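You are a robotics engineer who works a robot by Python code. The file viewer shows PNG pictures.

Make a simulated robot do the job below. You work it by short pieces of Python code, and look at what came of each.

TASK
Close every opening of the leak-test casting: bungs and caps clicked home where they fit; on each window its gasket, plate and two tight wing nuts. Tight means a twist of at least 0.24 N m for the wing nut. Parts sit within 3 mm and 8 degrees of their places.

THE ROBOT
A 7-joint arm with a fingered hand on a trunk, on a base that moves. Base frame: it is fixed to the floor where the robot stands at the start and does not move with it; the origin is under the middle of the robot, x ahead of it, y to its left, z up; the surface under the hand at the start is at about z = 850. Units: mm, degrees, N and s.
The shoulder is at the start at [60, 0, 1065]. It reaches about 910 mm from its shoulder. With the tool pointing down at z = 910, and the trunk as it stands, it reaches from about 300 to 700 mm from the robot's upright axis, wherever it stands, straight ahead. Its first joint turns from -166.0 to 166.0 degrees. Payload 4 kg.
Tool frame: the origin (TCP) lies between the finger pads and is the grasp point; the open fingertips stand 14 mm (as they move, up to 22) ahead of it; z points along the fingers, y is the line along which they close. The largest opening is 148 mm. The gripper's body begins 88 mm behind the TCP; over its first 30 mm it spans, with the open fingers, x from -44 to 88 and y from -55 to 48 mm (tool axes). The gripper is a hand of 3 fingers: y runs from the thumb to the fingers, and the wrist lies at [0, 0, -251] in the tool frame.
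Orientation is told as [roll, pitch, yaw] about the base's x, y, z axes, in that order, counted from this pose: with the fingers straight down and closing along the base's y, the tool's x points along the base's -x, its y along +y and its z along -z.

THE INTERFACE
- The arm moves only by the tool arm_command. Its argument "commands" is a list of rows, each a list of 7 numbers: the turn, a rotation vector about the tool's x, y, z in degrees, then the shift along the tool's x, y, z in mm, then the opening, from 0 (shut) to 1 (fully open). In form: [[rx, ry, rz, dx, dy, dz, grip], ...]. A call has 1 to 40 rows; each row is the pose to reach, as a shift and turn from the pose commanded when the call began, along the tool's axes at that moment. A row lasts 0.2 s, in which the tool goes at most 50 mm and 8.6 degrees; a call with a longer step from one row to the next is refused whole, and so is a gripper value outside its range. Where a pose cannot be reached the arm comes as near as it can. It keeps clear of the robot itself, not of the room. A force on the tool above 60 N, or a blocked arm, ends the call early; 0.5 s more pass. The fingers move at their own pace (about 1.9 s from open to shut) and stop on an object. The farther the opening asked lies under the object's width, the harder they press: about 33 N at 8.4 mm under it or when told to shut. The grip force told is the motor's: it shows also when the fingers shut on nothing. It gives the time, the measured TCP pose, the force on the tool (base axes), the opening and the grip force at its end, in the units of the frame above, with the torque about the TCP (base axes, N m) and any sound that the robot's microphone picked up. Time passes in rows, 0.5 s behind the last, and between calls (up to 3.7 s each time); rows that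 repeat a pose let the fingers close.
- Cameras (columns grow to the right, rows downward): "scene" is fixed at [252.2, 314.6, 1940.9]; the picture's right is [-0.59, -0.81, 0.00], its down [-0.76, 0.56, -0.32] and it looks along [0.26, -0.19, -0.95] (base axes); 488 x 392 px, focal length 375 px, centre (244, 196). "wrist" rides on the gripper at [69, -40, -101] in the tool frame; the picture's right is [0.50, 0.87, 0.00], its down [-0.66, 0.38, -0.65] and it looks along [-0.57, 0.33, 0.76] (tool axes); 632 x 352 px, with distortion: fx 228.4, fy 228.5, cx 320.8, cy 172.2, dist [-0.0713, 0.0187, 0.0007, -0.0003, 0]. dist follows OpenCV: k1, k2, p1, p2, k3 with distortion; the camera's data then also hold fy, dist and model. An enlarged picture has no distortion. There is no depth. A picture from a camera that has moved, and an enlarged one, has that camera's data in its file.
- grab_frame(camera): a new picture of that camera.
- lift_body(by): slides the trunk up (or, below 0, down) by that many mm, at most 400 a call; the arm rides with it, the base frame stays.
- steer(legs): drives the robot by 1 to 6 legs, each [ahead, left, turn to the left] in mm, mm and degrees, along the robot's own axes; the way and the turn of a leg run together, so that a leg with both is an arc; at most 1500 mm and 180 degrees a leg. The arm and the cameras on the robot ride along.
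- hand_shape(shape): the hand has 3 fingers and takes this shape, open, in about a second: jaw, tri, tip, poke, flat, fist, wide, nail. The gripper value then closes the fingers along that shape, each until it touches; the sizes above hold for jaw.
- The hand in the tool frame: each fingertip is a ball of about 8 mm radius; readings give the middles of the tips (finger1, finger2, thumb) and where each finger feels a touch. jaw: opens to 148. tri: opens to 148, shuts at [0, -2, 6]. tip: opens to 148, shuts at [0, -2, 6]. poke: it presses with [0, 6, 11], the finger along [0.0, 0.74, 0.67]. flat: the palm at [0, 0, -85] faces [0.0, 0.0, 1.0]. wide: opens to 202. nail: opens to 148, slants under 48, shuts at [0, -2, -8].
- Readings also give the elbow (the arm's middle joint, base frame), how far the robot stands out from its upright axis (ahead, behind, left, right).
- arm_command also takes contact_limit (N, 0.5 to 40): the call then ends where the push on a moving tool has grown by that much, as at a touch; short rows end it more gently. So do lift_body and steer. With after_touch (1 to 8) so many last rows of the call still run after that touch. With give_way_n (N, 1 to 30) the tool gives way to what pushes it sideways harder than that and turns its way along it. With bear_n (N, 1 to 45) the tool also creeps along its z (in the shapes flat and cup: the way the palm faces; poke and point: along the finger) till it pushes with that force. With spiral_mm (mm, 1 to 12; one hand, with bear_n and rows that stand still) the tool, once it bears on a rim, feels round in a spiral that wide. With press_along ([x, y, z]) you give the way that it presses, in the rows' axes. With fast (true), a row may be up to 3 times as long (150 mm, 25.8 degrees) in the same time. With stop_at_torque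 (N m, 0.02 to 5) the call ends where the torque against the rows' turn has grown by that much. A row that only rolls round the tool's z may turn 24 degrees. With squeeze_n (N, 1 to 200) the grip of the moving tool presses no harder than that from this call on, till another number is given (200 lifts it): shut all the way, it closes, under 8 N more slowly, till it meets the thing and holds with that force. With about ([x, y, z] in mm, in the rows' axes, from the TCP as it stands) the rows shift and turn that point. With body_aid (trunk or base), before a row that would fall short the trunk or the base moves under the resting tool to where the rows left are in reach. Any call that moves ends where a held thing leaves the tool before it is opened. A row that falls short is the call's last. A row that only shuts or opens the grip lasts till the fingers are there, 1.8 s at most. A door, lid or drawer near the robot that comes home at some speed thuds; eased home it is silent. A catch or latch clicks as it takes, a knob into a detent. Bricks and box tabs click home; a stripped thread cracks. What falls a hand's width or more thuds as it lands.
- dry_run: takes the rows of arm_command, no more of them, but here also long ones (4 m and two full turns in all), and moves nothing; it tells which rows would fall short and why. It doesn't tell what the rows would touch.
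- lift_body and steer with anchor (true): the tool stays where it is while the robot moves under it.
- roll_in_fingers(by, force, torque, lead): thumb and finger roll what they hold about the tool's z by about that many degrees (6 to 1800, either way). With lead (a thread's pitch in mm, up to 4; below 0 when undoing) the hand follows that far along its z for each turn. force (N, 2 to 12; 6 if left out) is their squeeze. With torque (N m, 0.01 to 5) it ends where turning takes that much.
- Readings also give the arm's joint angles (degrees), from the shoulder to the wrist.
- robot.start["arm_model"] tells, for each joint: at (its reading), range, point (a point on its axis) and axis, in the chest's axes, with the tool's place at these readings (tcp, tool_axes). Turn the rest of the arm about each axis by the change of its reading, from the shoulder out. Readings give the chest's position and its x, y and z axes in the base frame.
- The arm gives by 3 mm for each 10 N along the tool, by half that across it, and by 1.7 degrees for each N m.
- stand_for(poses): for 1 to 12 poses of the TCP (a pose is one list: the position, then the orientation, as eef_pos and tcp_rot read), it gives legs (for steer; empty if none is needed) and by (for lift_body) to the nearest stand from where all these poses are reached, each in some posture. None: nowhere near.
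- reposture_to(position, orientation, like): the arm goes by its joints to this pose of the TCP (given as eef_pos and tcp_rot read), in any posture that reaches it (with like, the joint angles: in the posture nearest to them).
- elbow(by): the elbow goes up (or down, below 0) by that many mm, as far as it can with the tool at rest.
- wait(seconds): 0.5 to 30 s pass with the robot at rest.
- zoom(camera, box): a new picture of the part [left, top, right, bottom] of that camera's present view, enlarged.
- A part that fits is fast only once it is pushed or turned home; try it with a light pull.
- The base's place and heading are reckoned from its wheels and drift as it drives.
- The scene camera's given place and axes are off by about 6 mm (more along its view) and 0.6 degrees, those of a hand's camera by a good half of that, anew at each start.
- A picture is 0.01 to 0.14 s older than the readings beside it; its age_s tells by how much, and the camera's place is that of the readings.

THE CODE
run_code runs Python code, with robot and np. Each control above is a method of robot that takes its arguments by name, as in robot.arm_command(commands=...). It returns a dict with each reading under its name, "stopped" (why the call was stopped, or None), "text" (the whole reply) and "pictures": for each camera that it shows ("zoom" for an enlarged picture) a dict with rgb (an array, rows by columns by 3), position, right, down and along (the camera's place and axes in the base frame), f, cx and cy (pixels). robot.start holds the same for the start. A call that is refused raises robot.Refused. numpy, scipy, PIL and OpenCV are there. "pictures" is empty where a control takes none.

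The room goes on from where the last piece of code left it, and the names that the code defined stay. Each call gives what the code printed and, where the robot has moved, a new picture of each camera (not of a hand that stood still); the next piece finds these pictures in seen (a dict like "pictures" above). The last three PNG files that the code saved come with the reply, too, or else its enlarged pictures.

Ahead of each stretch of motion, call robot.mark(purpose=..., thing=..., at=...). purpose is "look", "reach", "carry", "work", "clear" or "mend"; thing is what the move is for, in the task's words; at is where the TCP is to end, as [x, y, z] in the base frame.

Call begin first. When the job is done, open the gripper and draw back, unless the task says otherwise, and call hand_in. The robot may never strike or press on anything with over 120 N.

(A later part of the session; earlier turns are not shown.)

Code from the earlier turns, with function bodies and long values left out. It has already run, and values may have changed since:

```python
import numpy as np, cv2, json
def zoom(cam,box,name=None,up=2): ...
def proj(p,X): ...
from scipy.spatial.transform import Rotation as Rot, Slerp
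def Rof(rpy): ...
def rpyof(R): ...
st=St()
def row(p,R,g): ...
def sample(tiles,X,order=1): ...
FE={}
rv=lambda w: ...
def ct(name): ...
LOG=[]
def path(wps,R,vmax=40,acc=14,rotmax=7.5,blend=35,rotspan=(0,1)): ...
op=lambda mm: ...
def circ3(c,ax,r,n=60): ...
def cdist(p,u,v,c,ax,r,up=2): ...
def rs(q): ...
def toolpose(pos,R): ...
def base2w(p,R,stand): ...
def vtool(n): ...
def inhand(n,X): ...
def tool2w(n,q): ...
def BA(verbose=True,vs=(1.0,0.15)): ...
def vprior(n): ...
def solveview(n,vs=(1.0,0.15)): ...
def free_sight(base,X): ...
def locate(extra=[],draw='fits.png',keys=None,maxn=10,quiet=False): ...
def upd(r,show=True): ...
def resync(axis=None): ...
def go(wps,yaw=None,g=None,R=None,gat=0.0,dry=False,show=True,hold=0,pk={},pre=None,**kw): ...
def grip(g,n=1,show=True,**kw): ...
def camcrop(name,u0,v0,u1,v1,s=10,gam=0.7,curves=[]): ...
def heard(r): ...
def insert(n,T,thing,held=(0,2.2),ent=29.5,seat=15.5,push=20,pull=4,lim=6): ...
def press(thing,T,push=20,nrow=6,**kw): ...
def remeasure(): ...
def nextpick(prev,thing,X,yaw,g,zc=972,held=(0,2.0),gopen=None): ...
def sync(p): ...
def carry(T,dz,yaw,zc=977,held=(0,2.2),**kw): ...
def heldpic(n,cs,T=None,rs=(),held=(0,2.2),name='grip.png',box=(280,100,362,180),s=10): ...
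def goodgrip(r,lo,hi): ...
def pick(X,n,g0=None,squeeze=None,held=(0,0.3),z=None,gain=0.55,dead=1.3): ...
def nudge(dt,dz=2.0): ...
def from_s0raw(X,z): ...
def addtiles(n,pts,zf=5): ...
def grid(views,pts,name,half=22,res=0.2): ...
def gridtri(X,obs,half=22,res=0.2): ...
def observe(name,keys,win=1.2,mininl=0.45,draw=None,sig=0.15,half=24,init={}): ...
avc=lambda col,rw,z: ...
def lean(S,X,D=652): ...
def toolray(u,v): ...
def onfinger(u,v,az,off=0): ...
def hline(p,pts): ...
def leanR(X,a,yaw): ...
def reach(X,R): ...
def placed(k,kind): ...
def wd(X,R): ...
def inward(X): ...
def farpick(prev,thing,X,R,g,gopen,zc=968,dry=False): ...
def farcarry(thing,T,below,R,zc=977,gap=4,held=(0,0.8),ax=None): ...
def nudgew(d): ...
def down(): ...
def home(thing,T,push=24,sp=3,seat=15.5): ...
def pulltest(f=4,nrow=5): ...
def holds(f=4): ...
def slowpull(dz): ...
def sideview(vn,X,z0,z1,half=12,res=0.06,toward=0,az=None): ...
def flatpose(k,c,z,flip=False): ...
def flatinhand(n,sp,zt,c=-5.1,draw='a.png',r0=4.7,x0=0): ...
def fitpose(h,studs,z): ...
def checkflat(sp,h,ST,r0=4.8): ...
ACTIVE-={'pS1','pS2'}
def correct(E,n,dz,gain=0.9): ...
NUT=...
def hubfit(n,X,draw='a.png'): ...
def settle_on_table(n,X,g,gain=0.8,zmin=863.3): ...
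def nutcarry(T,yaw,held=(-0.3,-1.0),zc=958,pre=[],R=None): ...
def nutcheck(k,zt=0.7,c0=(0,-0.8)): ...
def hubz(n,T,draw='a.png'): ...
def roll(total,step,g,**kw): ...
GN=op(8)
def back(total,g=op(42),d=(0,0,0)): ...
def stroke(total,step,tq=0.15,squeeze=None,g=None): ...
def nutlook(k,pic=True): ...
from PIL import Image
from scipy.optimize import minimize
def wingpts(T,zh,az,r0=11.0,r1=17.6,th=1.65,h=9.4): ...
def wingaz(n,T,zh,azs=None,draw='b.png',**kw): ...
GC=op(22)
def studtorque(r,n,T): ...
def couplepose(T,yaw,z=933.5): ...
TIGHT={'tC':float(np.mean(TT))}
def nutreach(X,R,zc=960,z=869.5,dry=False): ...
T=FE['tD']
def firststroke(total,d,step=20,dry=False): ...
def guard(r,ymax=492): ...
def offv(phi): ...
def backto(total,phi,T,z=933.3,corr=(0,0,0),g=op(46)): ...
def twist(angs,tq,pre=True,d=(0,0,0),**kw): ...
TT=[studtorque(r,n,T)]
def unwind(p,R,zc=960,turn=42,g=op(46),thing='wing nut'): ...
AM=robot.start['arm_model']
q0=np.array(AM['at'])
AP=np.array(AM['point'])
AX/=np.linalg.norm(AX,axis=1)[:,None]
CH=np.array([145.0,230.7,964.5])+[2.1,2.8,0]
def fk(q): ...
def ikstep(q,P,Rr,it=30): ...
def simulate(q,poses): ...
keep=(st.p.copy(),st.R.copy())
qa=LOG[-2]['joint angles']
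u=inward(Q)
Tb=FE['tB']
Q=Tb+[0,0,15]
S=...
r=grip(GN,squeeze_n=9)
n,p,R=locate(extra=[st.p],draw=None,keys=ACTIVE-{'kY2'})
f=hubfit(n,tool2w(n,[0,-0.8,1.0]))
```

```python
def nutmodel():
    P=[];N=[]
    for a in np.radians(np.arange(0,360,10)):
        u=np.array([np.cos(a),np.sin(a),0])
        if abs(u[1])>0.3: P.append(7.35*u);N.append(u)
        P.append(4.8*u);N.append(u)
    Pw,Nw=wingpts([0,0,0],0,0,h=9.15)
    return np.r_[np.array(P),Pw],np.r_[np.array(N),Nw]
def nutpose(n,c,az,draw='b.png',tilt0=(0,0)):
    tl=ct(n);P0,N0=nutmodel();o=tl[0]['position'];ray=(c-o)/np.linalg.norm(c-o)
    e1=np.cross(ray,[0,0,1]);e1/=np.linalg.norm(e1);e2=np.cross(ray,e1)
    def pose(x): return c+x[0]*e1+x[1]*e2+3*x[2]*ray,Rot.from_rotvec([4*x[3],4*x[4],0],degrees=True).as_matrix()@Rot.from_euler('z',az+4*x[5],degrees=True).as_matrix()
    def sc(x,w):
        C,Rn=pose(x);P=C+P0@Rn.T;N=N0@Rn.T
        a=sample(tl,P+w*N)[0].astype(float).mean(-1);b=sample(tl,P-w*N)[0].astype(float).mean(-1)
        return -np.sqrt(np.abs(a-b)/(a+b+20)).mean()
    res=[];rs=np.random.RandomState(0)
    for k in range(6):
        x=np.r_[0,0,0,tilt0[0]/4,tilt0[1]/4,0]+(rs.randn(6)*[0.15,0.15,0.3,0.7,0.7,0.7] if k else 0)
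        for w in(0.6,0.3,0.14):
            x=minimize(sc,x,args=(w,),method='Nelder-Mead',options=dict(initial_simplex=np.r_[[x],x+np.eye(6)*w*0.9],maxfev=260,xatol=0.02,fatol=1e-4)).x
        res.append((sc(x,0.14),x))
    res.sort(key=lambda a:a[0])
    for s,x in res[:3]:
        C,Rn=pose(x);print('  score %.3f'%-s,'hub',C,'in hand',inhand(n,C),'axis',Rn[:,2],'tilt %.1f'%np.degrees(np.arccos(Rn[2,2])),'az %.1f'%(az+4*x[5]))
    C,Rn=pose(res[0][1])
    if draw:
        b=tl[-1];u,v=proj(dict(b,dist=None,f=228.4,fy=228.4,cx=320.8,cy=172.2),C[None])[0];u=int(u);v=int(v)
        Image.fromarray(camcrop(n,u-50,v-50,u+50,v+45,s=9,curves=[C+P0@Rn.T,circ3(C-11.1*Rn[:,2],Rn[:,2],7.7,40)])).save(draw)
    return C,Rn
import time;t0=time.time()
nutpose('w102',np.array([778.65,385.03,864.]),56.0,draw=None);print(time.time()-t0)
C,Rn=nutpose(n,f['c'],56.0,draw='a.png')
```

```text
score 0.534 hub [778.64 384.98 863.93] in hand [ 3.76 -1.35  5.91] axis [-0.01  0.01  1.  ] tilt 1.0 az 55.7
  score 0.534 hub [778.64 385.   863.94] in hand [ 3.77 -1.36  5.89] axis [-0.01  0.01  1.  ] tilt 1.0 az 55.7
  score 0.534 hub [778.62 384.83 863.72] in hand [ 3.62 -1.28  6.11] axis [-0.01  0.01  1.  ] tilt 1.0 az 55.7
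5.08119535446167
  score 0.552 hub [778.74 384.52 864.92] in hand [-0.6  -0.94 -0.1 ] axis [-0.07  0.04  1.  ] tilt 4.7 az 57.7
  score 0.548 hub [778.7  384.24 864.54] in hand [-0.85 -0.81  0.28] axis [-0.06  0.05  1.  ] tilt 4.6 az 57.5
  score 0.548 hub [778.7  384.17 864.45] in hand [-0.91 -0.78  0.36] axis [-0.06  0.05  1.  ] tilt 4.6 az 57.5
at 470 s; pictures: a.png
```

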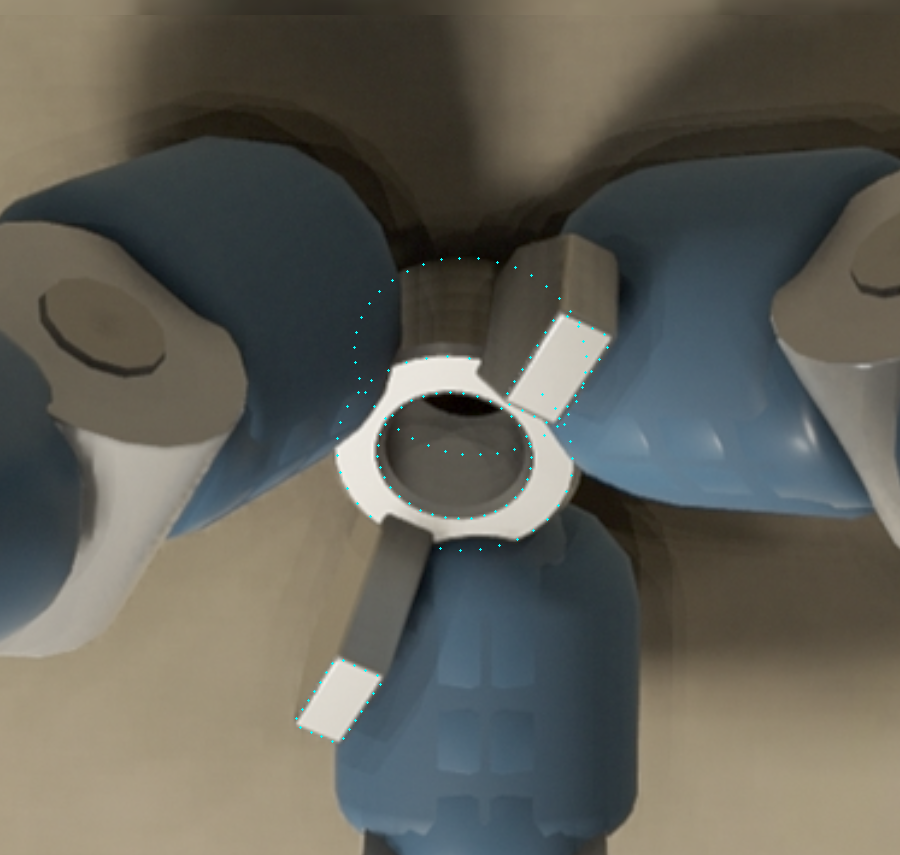

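```python
st.p[:2]+=0.3*((p+st.m)[:2]/2-st.p[:2])
T=FE['tB']
r=nutcarry(T,52,held=(-0.6,-0.6));guard(r)
print(r['fingertips'],r['joint angles'])
def hang(k,ta,c0=(-0.7,-1.0,0.5),tilt0=(0,0)):
    T=FE[k];n,p,R=locate(extra=[st.p-[0,0,3],T-[0,0,6]],draw=None,keys=ACTIVE-{'kY2',k})
    C,Rn=nutpose(n,tool2w(n,list(c0)),rpyof(R)[2]-ta,draw='a.png',tilt0=tilt0);foot=C-11.1*Rn[:,2]
    print('foot - stud',foot-T,'hub - stud',C-T)
    Image.fromarray(camcrop(n,275,95,365,195,s=9,curves=[circ3(foot,Rn[:,2],7.7,50),circ3(T,[0,0,1],3,20),circ3(T-[0,0,13.2],[0,0,1],3.9,24)])).save('b.png')
    return n,p,R,C,Rn,foot
n,p,R,C,Rn,foot=hang('tB',177)
```

```text
every row is in reach
t 476.5 read [539.26 373.54 940.88] [ 0.29  0.09 51.87] F [ 0.3  0.3 -0.1] [0.3, 0.3, -0.1] T [-0.01, 0.0, -0.03] open 15.1 gf 8.8 | stopped: 
    {'touch': [[9.1, 0.6, 4.5], [-10.1, 2.2, 5.0], [-1.1, -10.1, 4.7]]}
   elbow [247.5, 272.2, 1300.7] J7 -124.7 [350.0, -50.0] F [0.3, 0.3, -0.1] Tz -0.03 pos [539.26 373.54 940.88]
[[10.9, 5.5, 4.1], [-12.3, 5.3, 4.7], [-0.2, -15.3, 6.4]] [102.3, -5.7, 122.1, 112.7, 5.6, 64.5, -124.7]
w104 located [539.66 373.75 939.91] [ 0.23  0.07 51.71] cmd [539.13 373.47 941.61] from ['kS2', 'kL2', 'kB2', 'kG1'] worst 0.37
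  score 0.335 hub [541.94 374.23 938.24] in hand [-1.79 -1.5   1.66] axis [ 0.   -0.08  1.  ] tilt 4.5 az -126.5
  score 0.331 hub [541.91 373.99 938.56] in hand [-1.58 -1.62  1.34] axis [ 0.02 -0.06  1.  ] tilt 3.8 az -126.2
  score 0.331 hub [541.9  373.92 938.65] in hand [-1.52 -1.66  1.25] axis [ 0.02 -0.06  1.  ] tilt 3.9 az -126.2
foot - stud [1.92 1.53 0.76] hub - stud [ 1.97  0.65 11.82]
at 477 s; pictures: scene, wrist, a.png, b.png
```

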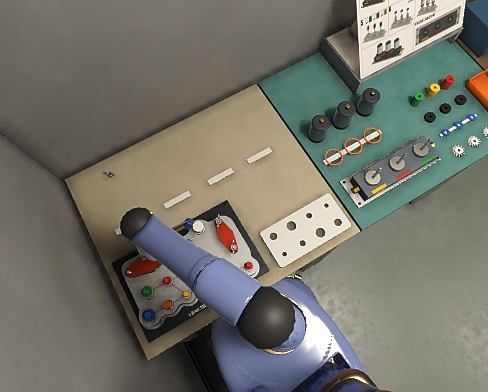

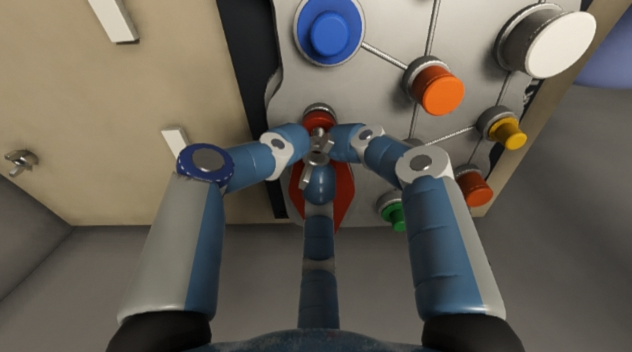

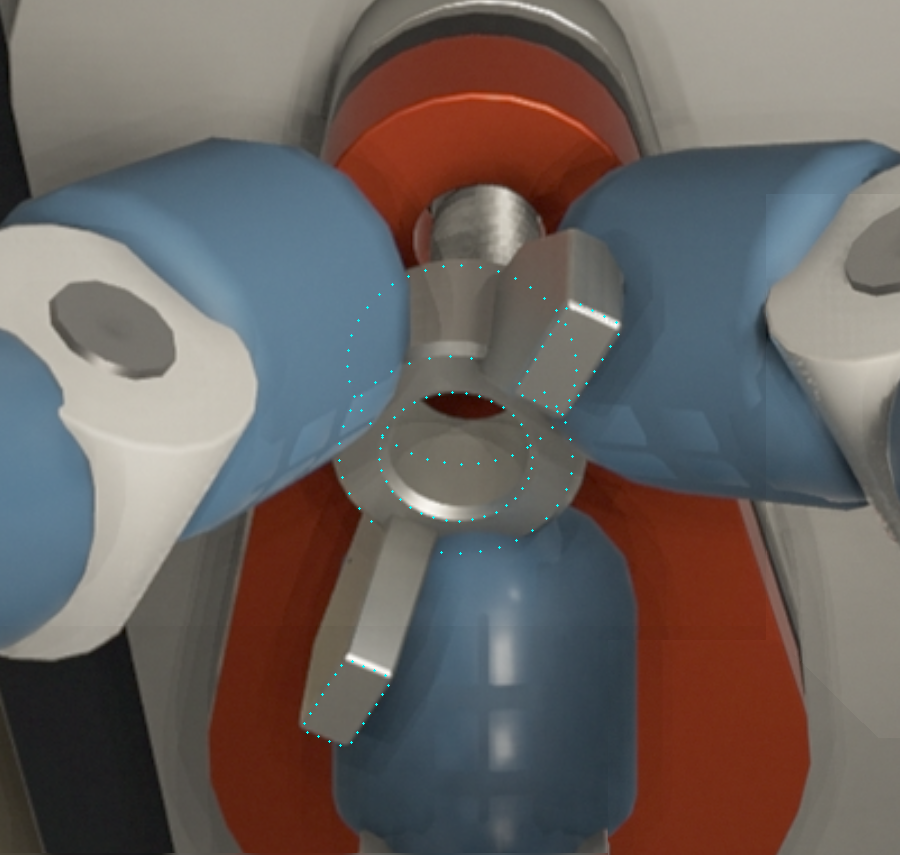

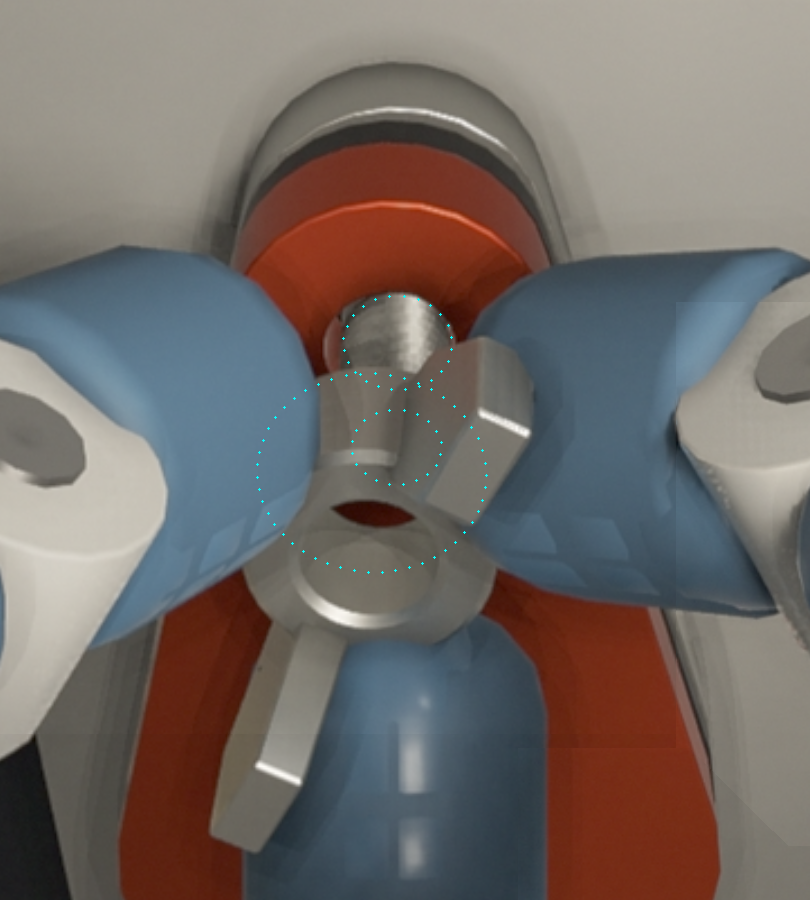

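```python
def lower(d,depth=13.5):
    d=np.array([d[0],d[1],0.])
    Ps=[st.p+d,st.p+d]+[st.p+d-[0,0,z] for z in np.arange(1.3,depth+0.1,1.3)]
    r=robot.arm_command(commands=[row(P,st.R,st.g) for P in Ps],contact_limit=2.8);st.p=Ps[-1].copy();upd(r)
    if r['stopped']: resync()
    return r
r=lower([-1.6,-0.6])
n,p,R,z=nutlook('tB')
C,Rn=nutpose(n,np.array([T[0],T[1],z or 929.6]),rpyof(R)[2]-178)
```

```text
t 479.5 read [538.06 372.44 929.08] [-0.21 -0.01 51.77] F [-0.5 -0.2  0.5] [-0.5, -0.2, 0.5] T [0.02, 0.0, -0.03] open 15.6 gf 7.6 | stopped: stopped in row 12: the force on the tool changed by as much as was asked; the commanded pose now lies on the r
    {'touch': [[8.8, 2.5, 4.7], [-10.4, 2.3, 4.8], [-0.6, -9.4, 4.3]]}
w105 located [538.97 373.49 929.64] [-0.18  0.07 51.64] cmd [537.53 372.87 928.95] from ['kB2', 'kS2', 'kL2', 'kG1'] worst 0.39
hub top z 929.39, side off 0.14, fit 0.39
stud in hand [-0.69 -0.72  3.23]
  score 0.314 hub [540.27 374.37 928.45] in hand [-1.5  -0.47  1.19] axis [-0.02 -0.04  1.  ] tilt 2.7 az -126.6
  score 0.314 hub [540.29 374.43 928.38] in hand [-1.55 -0.44  1.25] axis [-0.02 -0.04  1.  ] tilt 2.8 az -126.6
  score 0.314 hub [540.33 374.61 928.12] in hand [-1.72 -0.36  1.51] axis [-0.03 -0.04  1.  ] tilt 2.8 az -126.5
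at 480 s; pictures: scene, wrist, a.png, b.png
```

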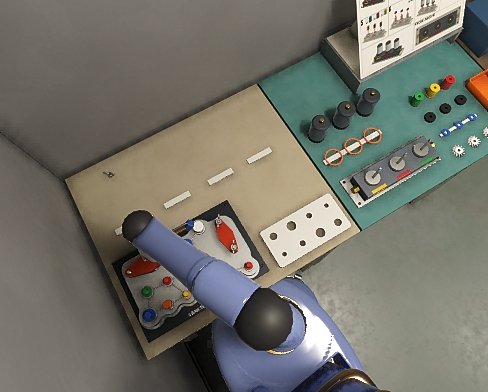

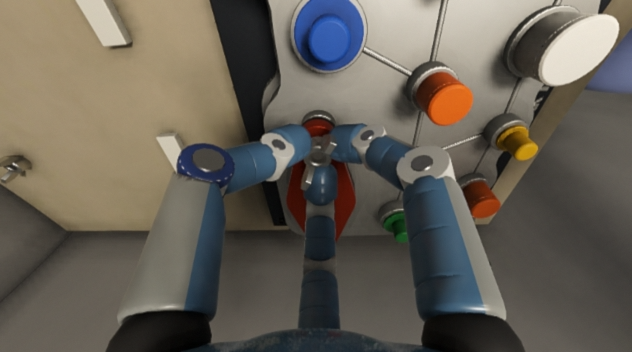

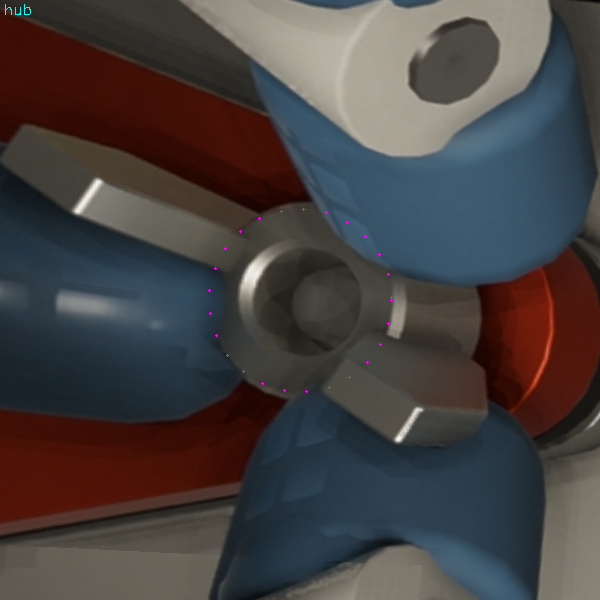

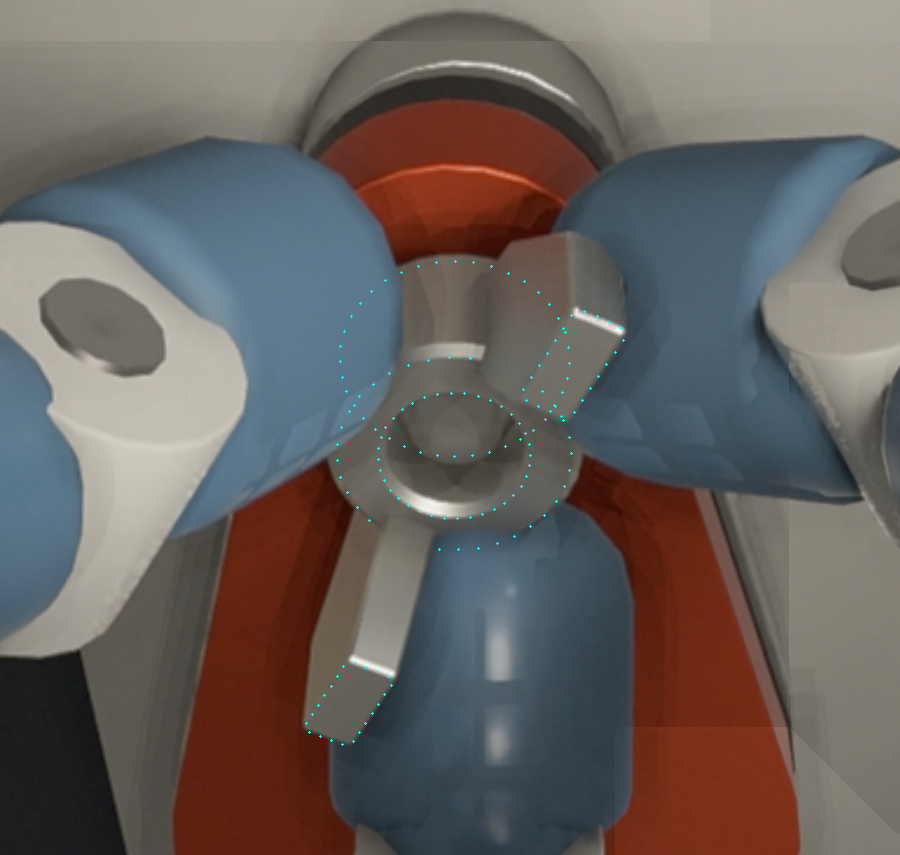

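```python
d=(T-p)*0.8;d[2]=0;print(d)
tx=firststroke(270,d,dry=True);print(tx)
if tx.startswith('every row'):
    robot.mark(purpose='work',thing='wing nut',at=[float(T[0]),float(T[1]),927.5])
    r=firststroke(270,d);print(r['joint angles'],r['fingertips']);guard(r)
    n,p,R,z=nutlook('tB');wingaz(n,T,z or 928.5)
```

```text
[0.8  0.07 0.  ]
every row is in reach
fingertips at the last pose, as now bent (base frame): [[542.0, 359.0, 925.0], [523.0, 372.0, 925.0], [546.0, 381.0, 925.0]]
t 483.0 read [540.96 372.33 928.58] [ -0.21  -0.09 141.57] F [ 2.7 -2.8  2. ] [2.7, -2.8, 2.0] T [-0.04, -0.03, 0.04] open 16.4 gf 9.1 | stopped: 
    {'touch': [[8.0, 2.0, 5.0], [-9.6, 2.8, 3.6], [-1.2, -7.6, 4.8]]}
[90.4, -56.3, 73.4, 114.3, 53.0, 89.3, 98.7] [[10.8, 6.2, 4.4], [-10.4, 8.0, 4.1], [0.2, -13.6, 4.5]]
   elbow [242.1, 502.9, 1160.4] J7 98.7 [80.0, -320.0] F [2.7, -2.8, 2.0] Tz 0.04 pos [540.96 372.33 928.58]
w106 located [540.04 372.61 927.7 ] [ -0.18  -0.12 141.52] cmd [538.32 372.95 928.08] from ['tA', 'kS2', 'kR1', 'kL2', 'h4'] worst 0.24
hub top z 928.43, side off 0.08, fit 0.48
stud in hand [-0.65 -0.71  1.29]
wing az world 149.8, in tool 171.8, dz -0.5 score 0.64 (median 0.15)
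at 483 s; pictures: scene, wrist, a.png, b.png
```

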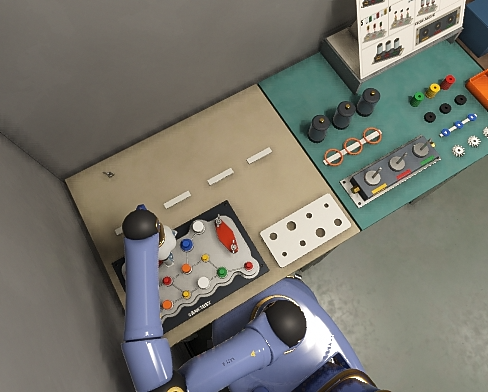

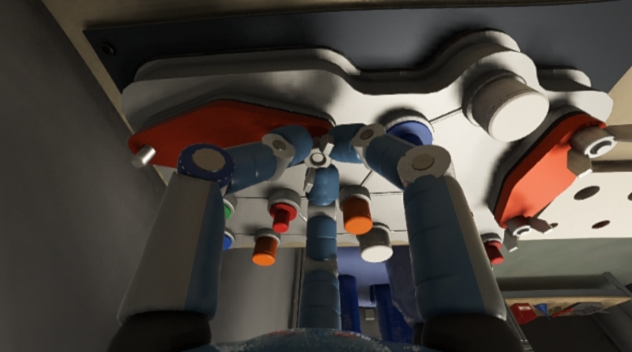

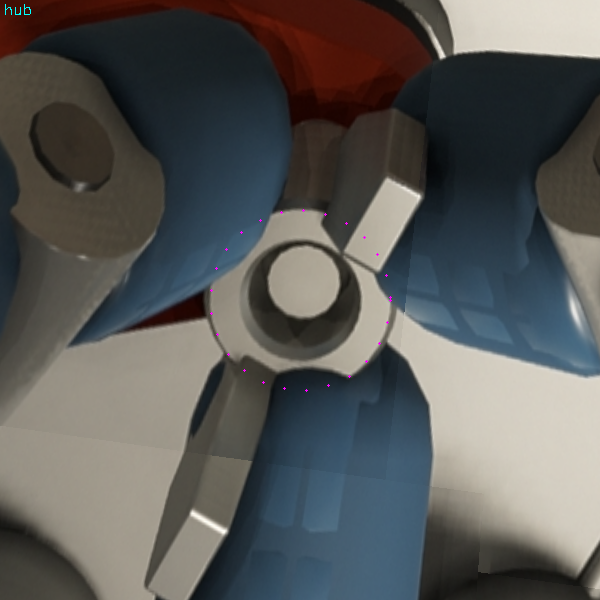

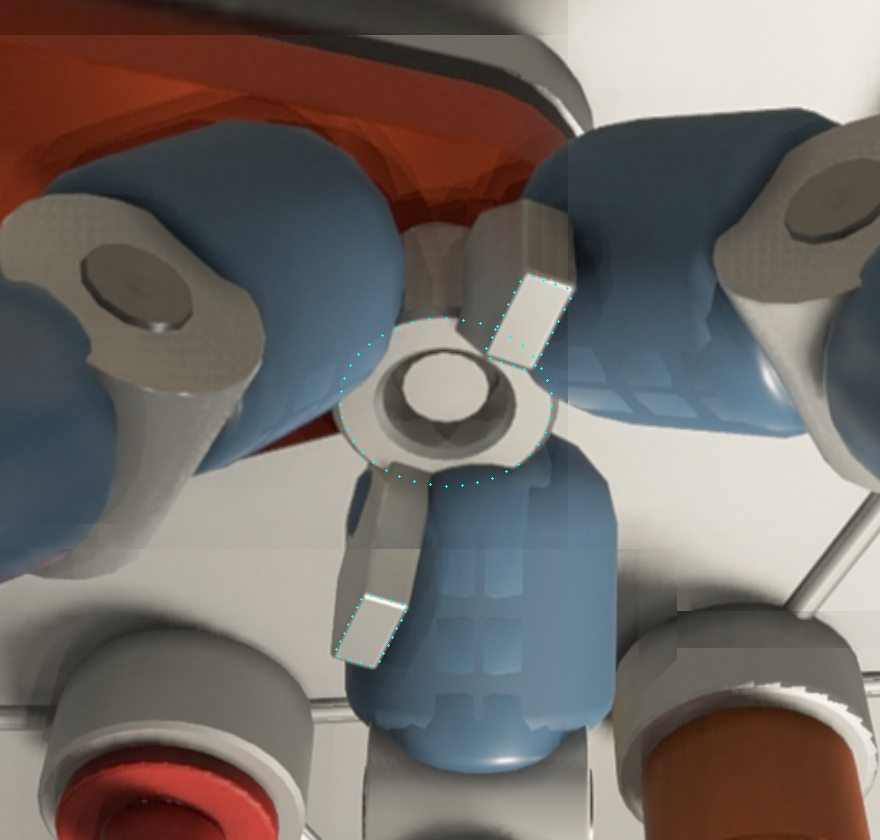

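```python
zoom('scene',[90,310,230,392],'a.png',up=2)
def simroll(q,total,step=4):
    P,R0,_,_=fk(q);N=int(np.ceil(abs(total)/step))
    return simulate(q,[(P,R0@rv(np.array([0,0,a]))) for a in np.linspace(0,total,N+1)[1:]])
np.set_printoptions(suppress=True,precision=1,linewidth=160)
LL=[L for L in LOG if 409<L['t']<484]
for A,B in zip(LL[:-1],LL[1:]):
    if np.linalg.norm(np.array(A['eef_pos'])-B['eef_pos'])<6 and abs(A['joint angles'][6]-B['joint angles'][6])>20:
        dj=B['joint angles'][6]-A['joint angles'][6];tot=(A['tcp_rot'][2]-B['tcp_rot'][2])%360
        if dj<0: tot-=360
        S=simroll(A['joint angles'],tot);print(B['t'],round(tot),'sim',S[-1],'\n              real',np.r_[B['joint angles'],B['elbow']])
```

```text
413.3 300 sim [  97.   -56.2   53.7  135.5   41.9   87.3  102.   269.   495.3 1170.1] 
              real [  90.5  -49.    53.8  135.8   38.2   80.6  108.7  236.6  472.1 1203.9]
414.3 42 sim [ 100.2  -59.7   53.4  135.8   44.1   89.6  140.1  285.4  503.5 1153.3] 
              real [ 100.2  -59.9   53.6  135.7   44.    89.9  140.2  284.3  503.4 1151.9]
417.2 -47 sim [  89.2  -47.7   53.9  135.7   37.3   79.8  104.6  233.5  468.3 1207.1] 
              real [  88.9  -47.5   53.7  135.8   37.2   79.6  104.8  229.1  466.9 1211.4]
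420.5 -313 sim [  10.8  -18.3    5.8  135.8    2.    62.4 -160.4  137.8  250.3 1295.7] 
              real [  11.5  -18.     6.2  135.5    2.3   62.6 -160.8  137.5  245.  1297.1]
425.0 301 sim [  85.3  -43.4   53.4  135.5   34.5   76.8   96.5  218.7  450.4 1224.4] 
              real [  41.6  -21.7   29.7  135.9   11.8   63.7  127.5  142.8  306.4 1288.2]
430.2 -301 sim [ -20.5  -19.5  -19.5  135.9   -7.2   62.8 -148.9  136.4  194.  1293.5] 
              real [ -20.7  -19.3  -19.7  135.8   -7.1   62.7 -148.9  133.7  190.3 1293.8]
434.6 301 sim [  40.5  -21.2   29.1  135.8   11.4   63.5  128.3  148.7  306.7 1290.1] 
              real [  40.6  -21.3   29.3  136.    11.6   63.4  128.3  146.6  304.5 1287.9]
438.9 -300 sim [ -20.7  -19.3  -19.6  136.    -7.    62.5 -148.5  137.9  194.2 1293.8] 
              real [ -20.7  -19.   -19.7  135.4   -7.    63.1 -148.7  138.5  190.  1293.9]
443.2 301 sim [  39.4  -20.7   28.4  135.4   10.8   63.8  129.3  149.4  303.3 1290.9] 
              real [  40.6  -21.2   29.1  135.8   11.5   63.4  128.5  144.3  300.7 1291.2]
483.0 270 sim [  88.4  -51.8   75.4  114.2   49.5   85.6  102.1  235.3  493.  1180.3] 
              real [  90.4  -56.3   73.4  114.3   53.    89.3   98.7  242.1  502.9 1160.4]
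at 483 s; pictures: a.png
```

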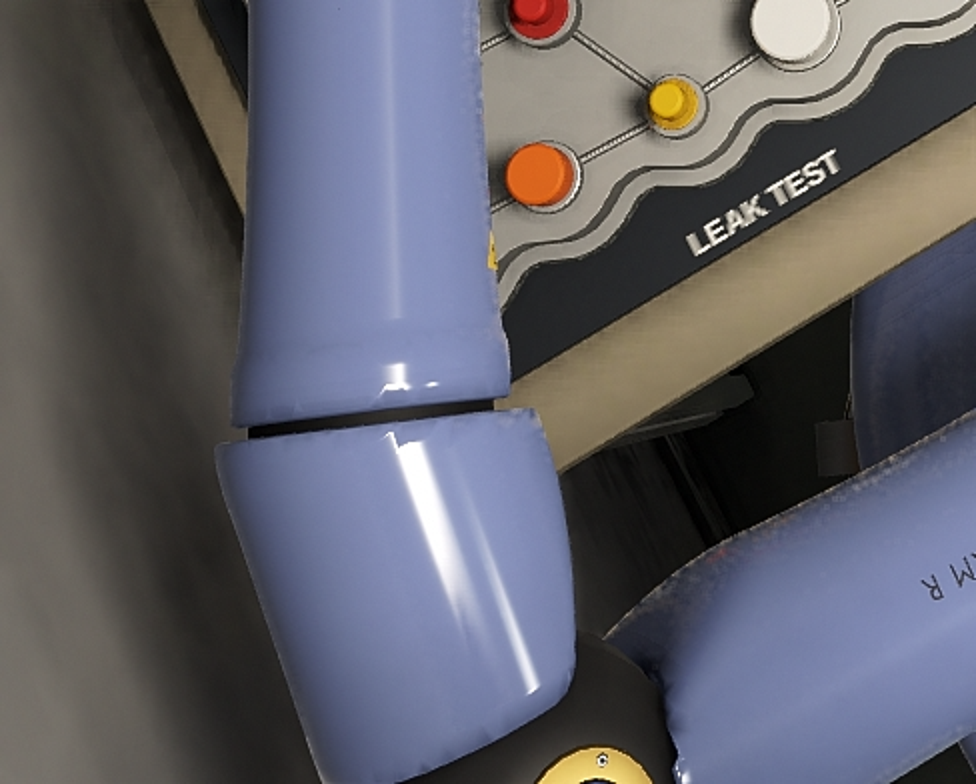

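```python
qn=st.last['joint angles']
for b1 in(300,360):
    S=simroll(qn,-b1);print('back',b1,S[::12,[0,1,2,6,8]].round(0).tolist(),S[-1])
    S2=simroll(S[-1,:7],300);print('   fwd',S2[14::15,[0,1,2,6,8]].round(0).tolist())
```

```text
back 300 [[90.0, -55.0, 74.0, 95.0, 505.0], [87.0, -44.0, 80.0, 55.0, 465.0], [84.0, -32.0, 86.0, 18.0, 411.0], [84.0, -19.0, 95.0, -18.0, 349.0], [91.0, -11.0, 107.0, -56.0, 306.0], [98.0, -8.0, 116.0, -101.0, 290.0], [103.0, -7.0, 123.0, -147.0, 283.0]] [ 104.2   -6.5  123.7  114.3    6.2   62.1 -155.   250.9  282.1 1296.9]
   fwd [[98.0, -8.0, 116.0, -97.0, 291.0], [89.0, -12.0, 104.0, -42.0, 314.0], [84.0, -25.0, 90.0, 4.0, 381.0], [86.0, -41.0, 81.0, 49.0, 454.0], [90.0, -56.0, 74.0, 99.0, 506.0]]
back 360 [[90.0, -55.0, 74.0, 95.0, 505.0], [87.0, -44.0, 80.0, 55.0, 465.0], [84.0, -32.0, 86.0, 18.0, 411.0], [84.0, -19.0, 95.0, -18.0, 349.0], [91.0, -11.0, 107.0, -56.0, 306.0], [98.0, -8.0, 116.0, -101.0, 290.0], [103.0, -7.0, 123.0, -147.0, 283.0], [108.0, -6.0, 128.0, -194.0, 279.0]] [ 109.5   -5.7  129.6  114.3    5.1   62.  -214.   252.6  277.4 1297.3]
   fwd [[104.0, -6.0, 124.0, -155.0, 282.0], [98.0, -8.0, 116.0, -97.0, 291.0], [89.0, -12.0, 104.0, -42.0, 314.0], [84.0, -25.0, 90.0, 4.0, 380.0], [86.0, -41.0, 81.0, 49.0, 453.0]]
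at 483 s; pictures: none, as the robot has not moved
```

```python
np.set_printoptions(suppress=True,precision=2,linewidth=160)
TURN={'tB':263.6};WA={'tB':149.8}
def tally(k,n,z,want):
    a,ta=wingaz(n,FE[k],z,azs=(WA[k]-want+np.arange(-16,17,1.0)));TURN[k]+=WA[k]-a;WA[k]=a;print('   turned in all %.0f'%TURN[k]);return ta
def cycle(k,b,s,ymax=472,d=(0,0,0),tq=0.15,step=20):
    r=back(b,d=d)
    if not guard(r,ymax): return None
    y=simroll(r['joint angles'],s)[:,8].max();print('   predicted elbow y',round(y))
    if y>ymax: return None
    r=stroke(s,step,tq=tq,squeeze=9);ok=guard(r,ymax+15)
    n,p,R,z=nutlook(k);tally(k,n,z or 929.5-(TURN[k]+s)/1525*5.35,s)
    return (n,p,R,z) if ok else None
for b in(300,240,240):
    o=cycle('tB',b,240)
    if o is None: break
```

```text
elbow [247.8, 281.2, 1296.2] J7 -155.5 [360.0, -20.0] F [1.0, 0.1, 0.2] Tz -0.02 pos [540.76 373.43 928.88]
   predicted elbow y 459
t 492.4 read [538.46 374.14 927.78] [  -0.09   -0.19 -158.13] F [-2.7 -0.2  0.3] [-2.7, -0.2, 0.3] T [-0.01, 0.02, 0.0] open 12.5 gf 7.0 | stopped: 
    {'touch': [[8.2, 5.5, 5.9], [-7.0, 5.5, 4.9], [1.8, -8.3, 6.0]]}
   elbow [224.3, 445.4, 1225.8] J7 50.6 [140.0, -260.0] F [-2.7, -0.2, 0.3] Tz 0.0 pos [538.46 374.14 927.78]
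w107 located [538.79 373.85 926.76] [  -0.02   -0.08 -158.22] cmd [538.32 372.95 928.08] from ['kS2', 'kB1', 'kG1', 'kL2', 'h4', 'kG2'] worst 0.20
hub top z 927.49, side off 0.16, fit 0.67
stud in hand [1.   0.69 0.34]
wing az world -98.7, in tool 120.5, dz -0.3 score 0.67 (median 0.24)
   turned in all 512
   elbow [250.1, 282.5, 1298.3] J7 -155.5 [360.0, -20.0] F [0.0, -0.9, -0.1] Tz -0.03 pos [540.16 372.83 928.18]
   predicted elbow y 466
t 500.6 read [540.66 372.23 926.48] [   0.21    0.21 -158.63] F [ 2.7 -1.   0. ] [2.7, -1.0, 0.0] T [0.01, 0.01, 0.03] open 16.5 gf 9.4 | stopped: 
    {'touch': [[6.1, 3.8, 4.1], [-8.4, 4.6, 5.5], [-1.0, -9.2, 5.3]]}
   elbow [223.1, 441.0, 1232.5] J7 51.8 [140.0, -260.0] F [2.7, -1.0, 0.0] Tz 0.03 pos [540.66 372.23 926.48]
w108 located [540.56 373.13 926.28] [   0.28    0.26 -158.66] cmd [538.32 372.95 928.08] from ['kS2', 'kB1', 'kL2', 'kG1', 'kG2', 'h4'] worst 0.27
hub top z 926.73, side off 0.11, fit 0.56
stud in hand [-0.39 -0.63 -0.13]
wing az world -332.9, in tool 174.3, dz -0.3 score 0.70 (median 0.24)
   turned in all 746
   elbow [249.2, 279.0, 1295.2] J7 -155.3 [360.0, -20.0] F [-0.4, -0.2, 0.6] Tz -0.02 pos [539.36 372.94 928.08]
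   predicted elbow y 456
t 508.2 read [540.56 374.33 926.28] [   0.01    0.41 -158.43] F [1.8 2.2 0.3] [1.8, 2.2, 0.3] T [0.02, -0.02, 0.07] open 17.6 gf 8.5 | stopped: 
    {'touch': [[7.8, 7.7, 5.0], [-7.3, 5.3, 5.3], [-1.4, -8.7, 3.5]]}
   elbow [220.8, 434.7, 1234.6] J7 52.5 [140.0, -260.0] F [1.8, 2.2, 0.3] Tz 0.07 pos [540.56 374.33 926.28]
w109 located [539.69 374.02 926.25] [   0.06    0.41 -158.5 ] cmd [538.32 372.95 928.08] from ['kS2', 'kB1', 'kL2', 'kG1', 'h4', 'kR1', 'kB2', 'kG2'] worst 0.61
hub top z 925.87, side off 0.03, fit 0.54
stud in hand [ 0.1   0.51 -0.16]
wing az world -574.2, in tool 55.7, dz -0.3 score 0.61 (median 0.24)
   turned in all 988
at 508 s; pictures: scene, wrist, a.png, b.png
```

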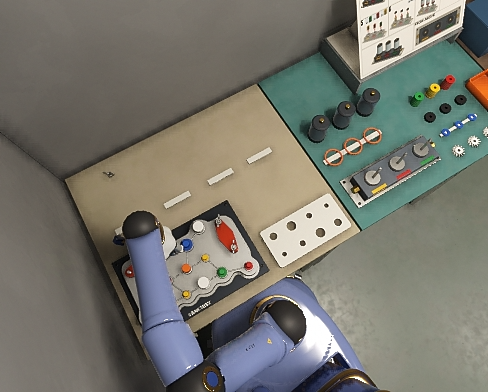

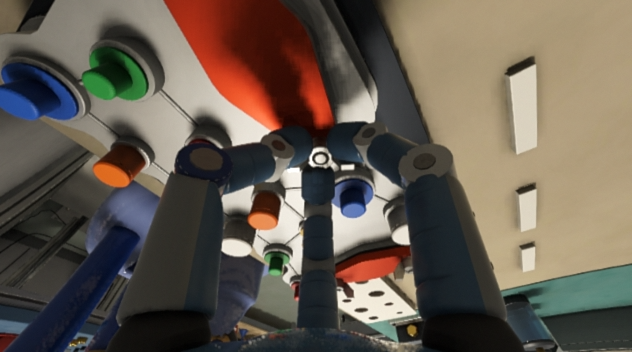

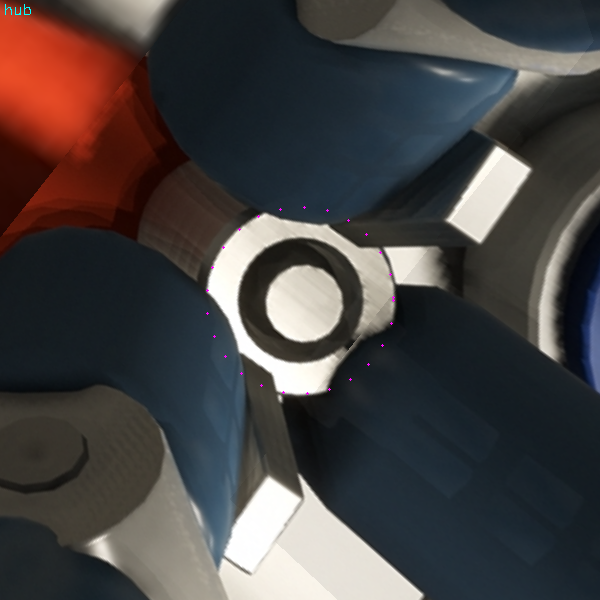

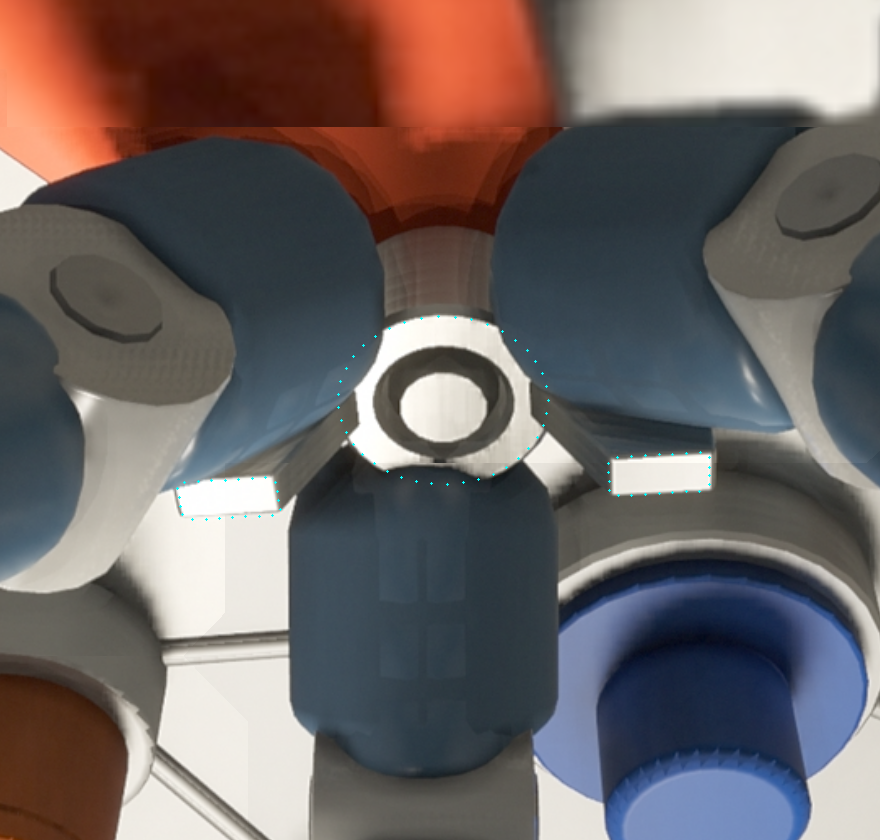

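```python
o=cycle('tB',240,240,d=(0,0,0.7))
if o is not None: o=cycle('tB',240,200,step=17)
if o is not None:
    y=rpyof(st.R)[2];ta=(y-WA['tB'])%180
    opts=[(b,phi) for phi in(90,210,330) for k in range(-2,4) for b in[(phi-90+55-ta)+180*k] if 140<=b<=205];print(ta,opts)
    b,phi=opts[0]
    r=backto(b,phi,T,z=934.0);guard(r)
    n,p,R,z=nutlook('tB');tally('tB',n,z or 924.5,0);print('want stud in hand',offv(phi))
```

```text
elbow [247.1, 278.2, 1298.0] J7 -155.0 [360.0, -20.0] F [-0.4, -1.1, -0.3] Tz 0.0 pos [537.76 371.04 929.48]
   predicted elbow y 441
t 515.9 read [537.76 371.84 927.38] [   0.01    0.01 -158.73] F [-2.7 -3.1  0.4] [-2.7, -3.1, 0.4] T [-0.06, 0.02, 0.04] open 20.9 gf 8.9 | stopped: 
    {'touch': [[8.1, 3.8, 4.5], [-6.6, 5.5, 4.3], [5.0, -10.8, 3.9]]}
   elbow [223.2, 433.8, 1236.8] J7 53.3 [140.0, -260.0] F [-2.7, -3.1, 0.4] Tz 0.04 pos [537.76 371.84 927.38]
w110 located [538.98 373.48 927.3 ] [   0.1     0.02 -158.72] cmd [538.32 372.95 928.78] from ['kS2', 'kB1', 'kL2', 'kG1', 'kB2', 'kG2', 'h4'] worst 0.23
hub top z 925.08, side off 0.19, fit 0.50
stud in hand [0.96 0.27 0.89]
wing az world -818.2, in tool 119.5, dz -0.7 score 0.66 (median 0.22)
   turned in all 1232
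   elbow [244.9, 284.2, 1299.5] J7 -156.0 [360.0, -20.0] F [-0.1, -1.6, -0.4] Tz -0.01 pos [540.76 372.33 928.38]
   predicted elbow y 427
t 523.3 read [541.46 374.33 927.98] [   0.11    0.2  -118.63] F [ 1.4  2.5 -0.3] [1.4, 2.5, -0.3] T [0.01, 0.0, -0.02] open 12.1 gf 9.1 | stopped: 
    {'touch': [[6.0, 2.7, 5.0], [-11.2, 3.2, 5.5], [-1.9, -9.5, 5.8]]}
   elbow [222.4, 377.0, 1271.5] J7 24.2 [180.0, -220.0] F [1.4, 2.5, -0.3] Tz -0.02 pos [541.46 374.33 927.98]
w111 located [541.13 374.01 926.9 ] [   0.08    0.33 -118.67] cmd [538.32 372.95 928.78] from ['kL2', 'kR1'] worst 0.13
hub top z 924.38, side off 0.05, fit 0.38
stud in hand [-0.94 -0.81  0.48]
wing az world -1014.2, in tool 175.5, dz -0.3 score 0.61 (median 0.22)
   turned in all 1428
176.20000000000005 [(np.float64(178.79999999999995), 210)]
t 527.0 read [531.56 367.54 935.88] [ 0.09 -0.1  60.67] F [-0.5  0.3  0.7] [-0.5, 0.3, 0.7] T [0.01, 0.01, 0.02] open 45.8 gf 0.0 | stopped: 
   elbow [244.8, 262.6, 1300.4] J7 -131.6 [360.0, -40.0] F [-0.5, 0.3, 0.7] Tz 0.02 pos [531.56 367.54 935.88]
w112 located [531.87 368.42 933.6 ] [-0.02 -0.08 60.56] cmd [530.16 368.08 934.  ] from ['kB2', 'kL2', 'kR1', 'kG1', 'kB1', 'kS2'] worst 0.31
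hub top z 924.56, side off 0.07, fit 0.68
stud in hand [-8.46 -4.52  7.2 ]
wing az world -1014.2, in tool 174.8, dz -0.3 score 0.49 (median 0.21)
   turned in all 1428
want stud in hand [-8.23 -4.75  0.  ]
at 527 s; pictures: scene, wrist, a.png, b.png
```

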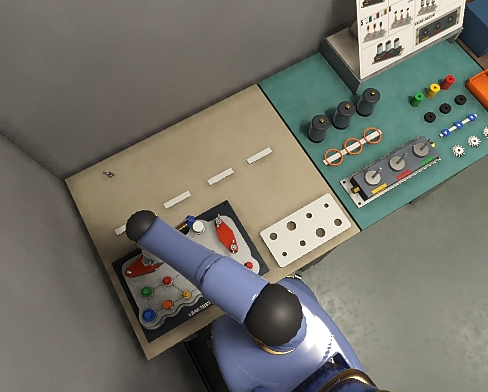

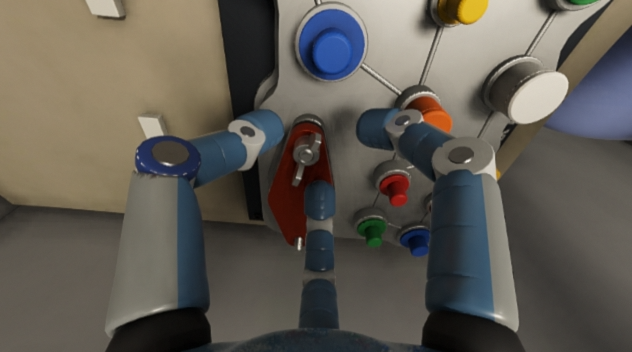

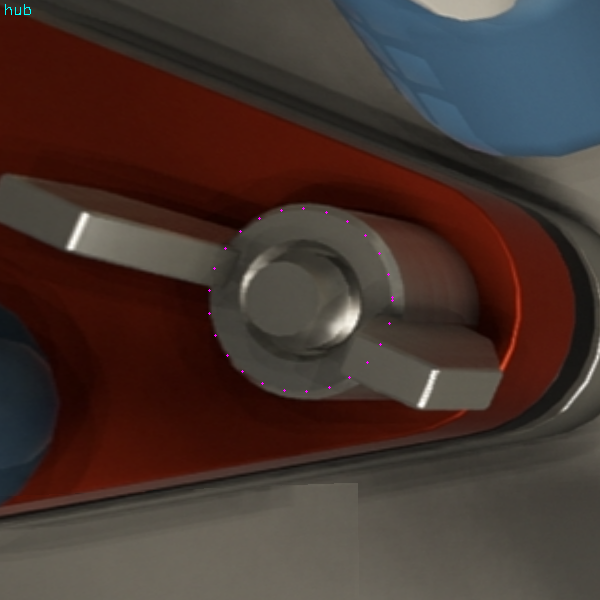

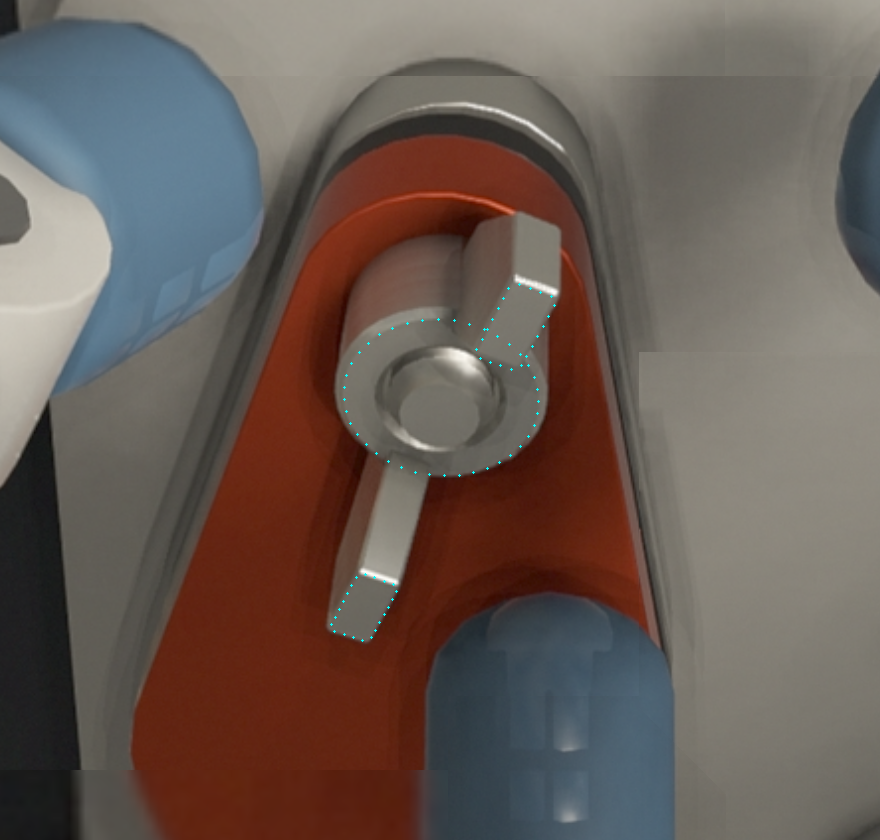

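```python
angs=np.r_[np.arange(1,12)*8.2,np.arange(96,181,4.5)]
print('predicted elbow y',simroll(st.last['joint angles'],180)[:,8].max())
def holdcheck(k,r):
    T=FE[k];n,p,R,z=nutlook(k,pic=False);TT=[studtorque(r,n,T)]
    for i in range(2):
        r=robot.wait(seconds=0.5);upd(r,False);TT.append(studtorque(r,n,T))
    print('torque',np.round(TT,3),np.mean(TT),r.get('touch'),[(L['t'],L[q]) for L in LOG[-12:] for q in L if 'sound' in q])
    n,p,R,z=nutlook(k,pic=False);wingaz(n,T,z or 924.2);TIGHT[k]=float(np.mean(TT));return n,p,R,z
r=twist(angs,0.31,d=(0,0,0.5));guard(r)
n,p,R,z=holdcheck('tB',r)
```

```text
predicted elbow y 284.63119180580344
t 534.0 read [540.76 382.53 933.28] [ -0.09  -0.01 -67.23] F [-0.3  1.  -1.2] [-0.3, 1.0, -1.2] T [-0.06, 0.0, 0.31] open 21.5 gf 0.1 | stopped: stopped in row 21: the torque grew by the amount asked; the commanded pose is now the measured one
    {'touch': [None, [-22.0, 7.5, 2.7], [2.4, -15.5, 6.5]]}
turned 128.0
[[16.8, 8.9, 6.2], [-16.9, 10.0, 5.5], [0.2, -20.8, 6.0]] -9.8
   elbow [239.0, 304.1, 1292.4] J7 -9.8 [230.0, -170.0] F [-0.3, 1.0, -1.2] Tz 0.31 pos [540.76 382.53 933.28]
w113 located [541.04 383.13 932.37] [ -0.02   0.07 -67.29] cmd [540.76 382.53 933.28] from ['kS2', 'kG2'] worst 0.14
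hub top z 924.44, side off 0.11, fit 0.71
stud in hand [-8.4  -4.67  5.95]
torque [0.31 0.28 0.3 ] 0.2990767246072117 [None, [-20.9, 7.5, 2.9], [3.0, -15.0, 5.7]] []
w114 located [540.99 382.95 932.07] [ -0.08   0.1  -67.33] cmd [540.76 382.53 933.28] from ['kS2', 'tA'] worst 0.08
hub top z 924.43, side off 0.01, fit 0.72
stud in hand [-8.27 -4.55  5.65]
wing az world 142.5, in tool 150.2, dz -0.2 score 0.31 (median 0.17)
at 535 s; pictures: scene, wrist, b.png
```

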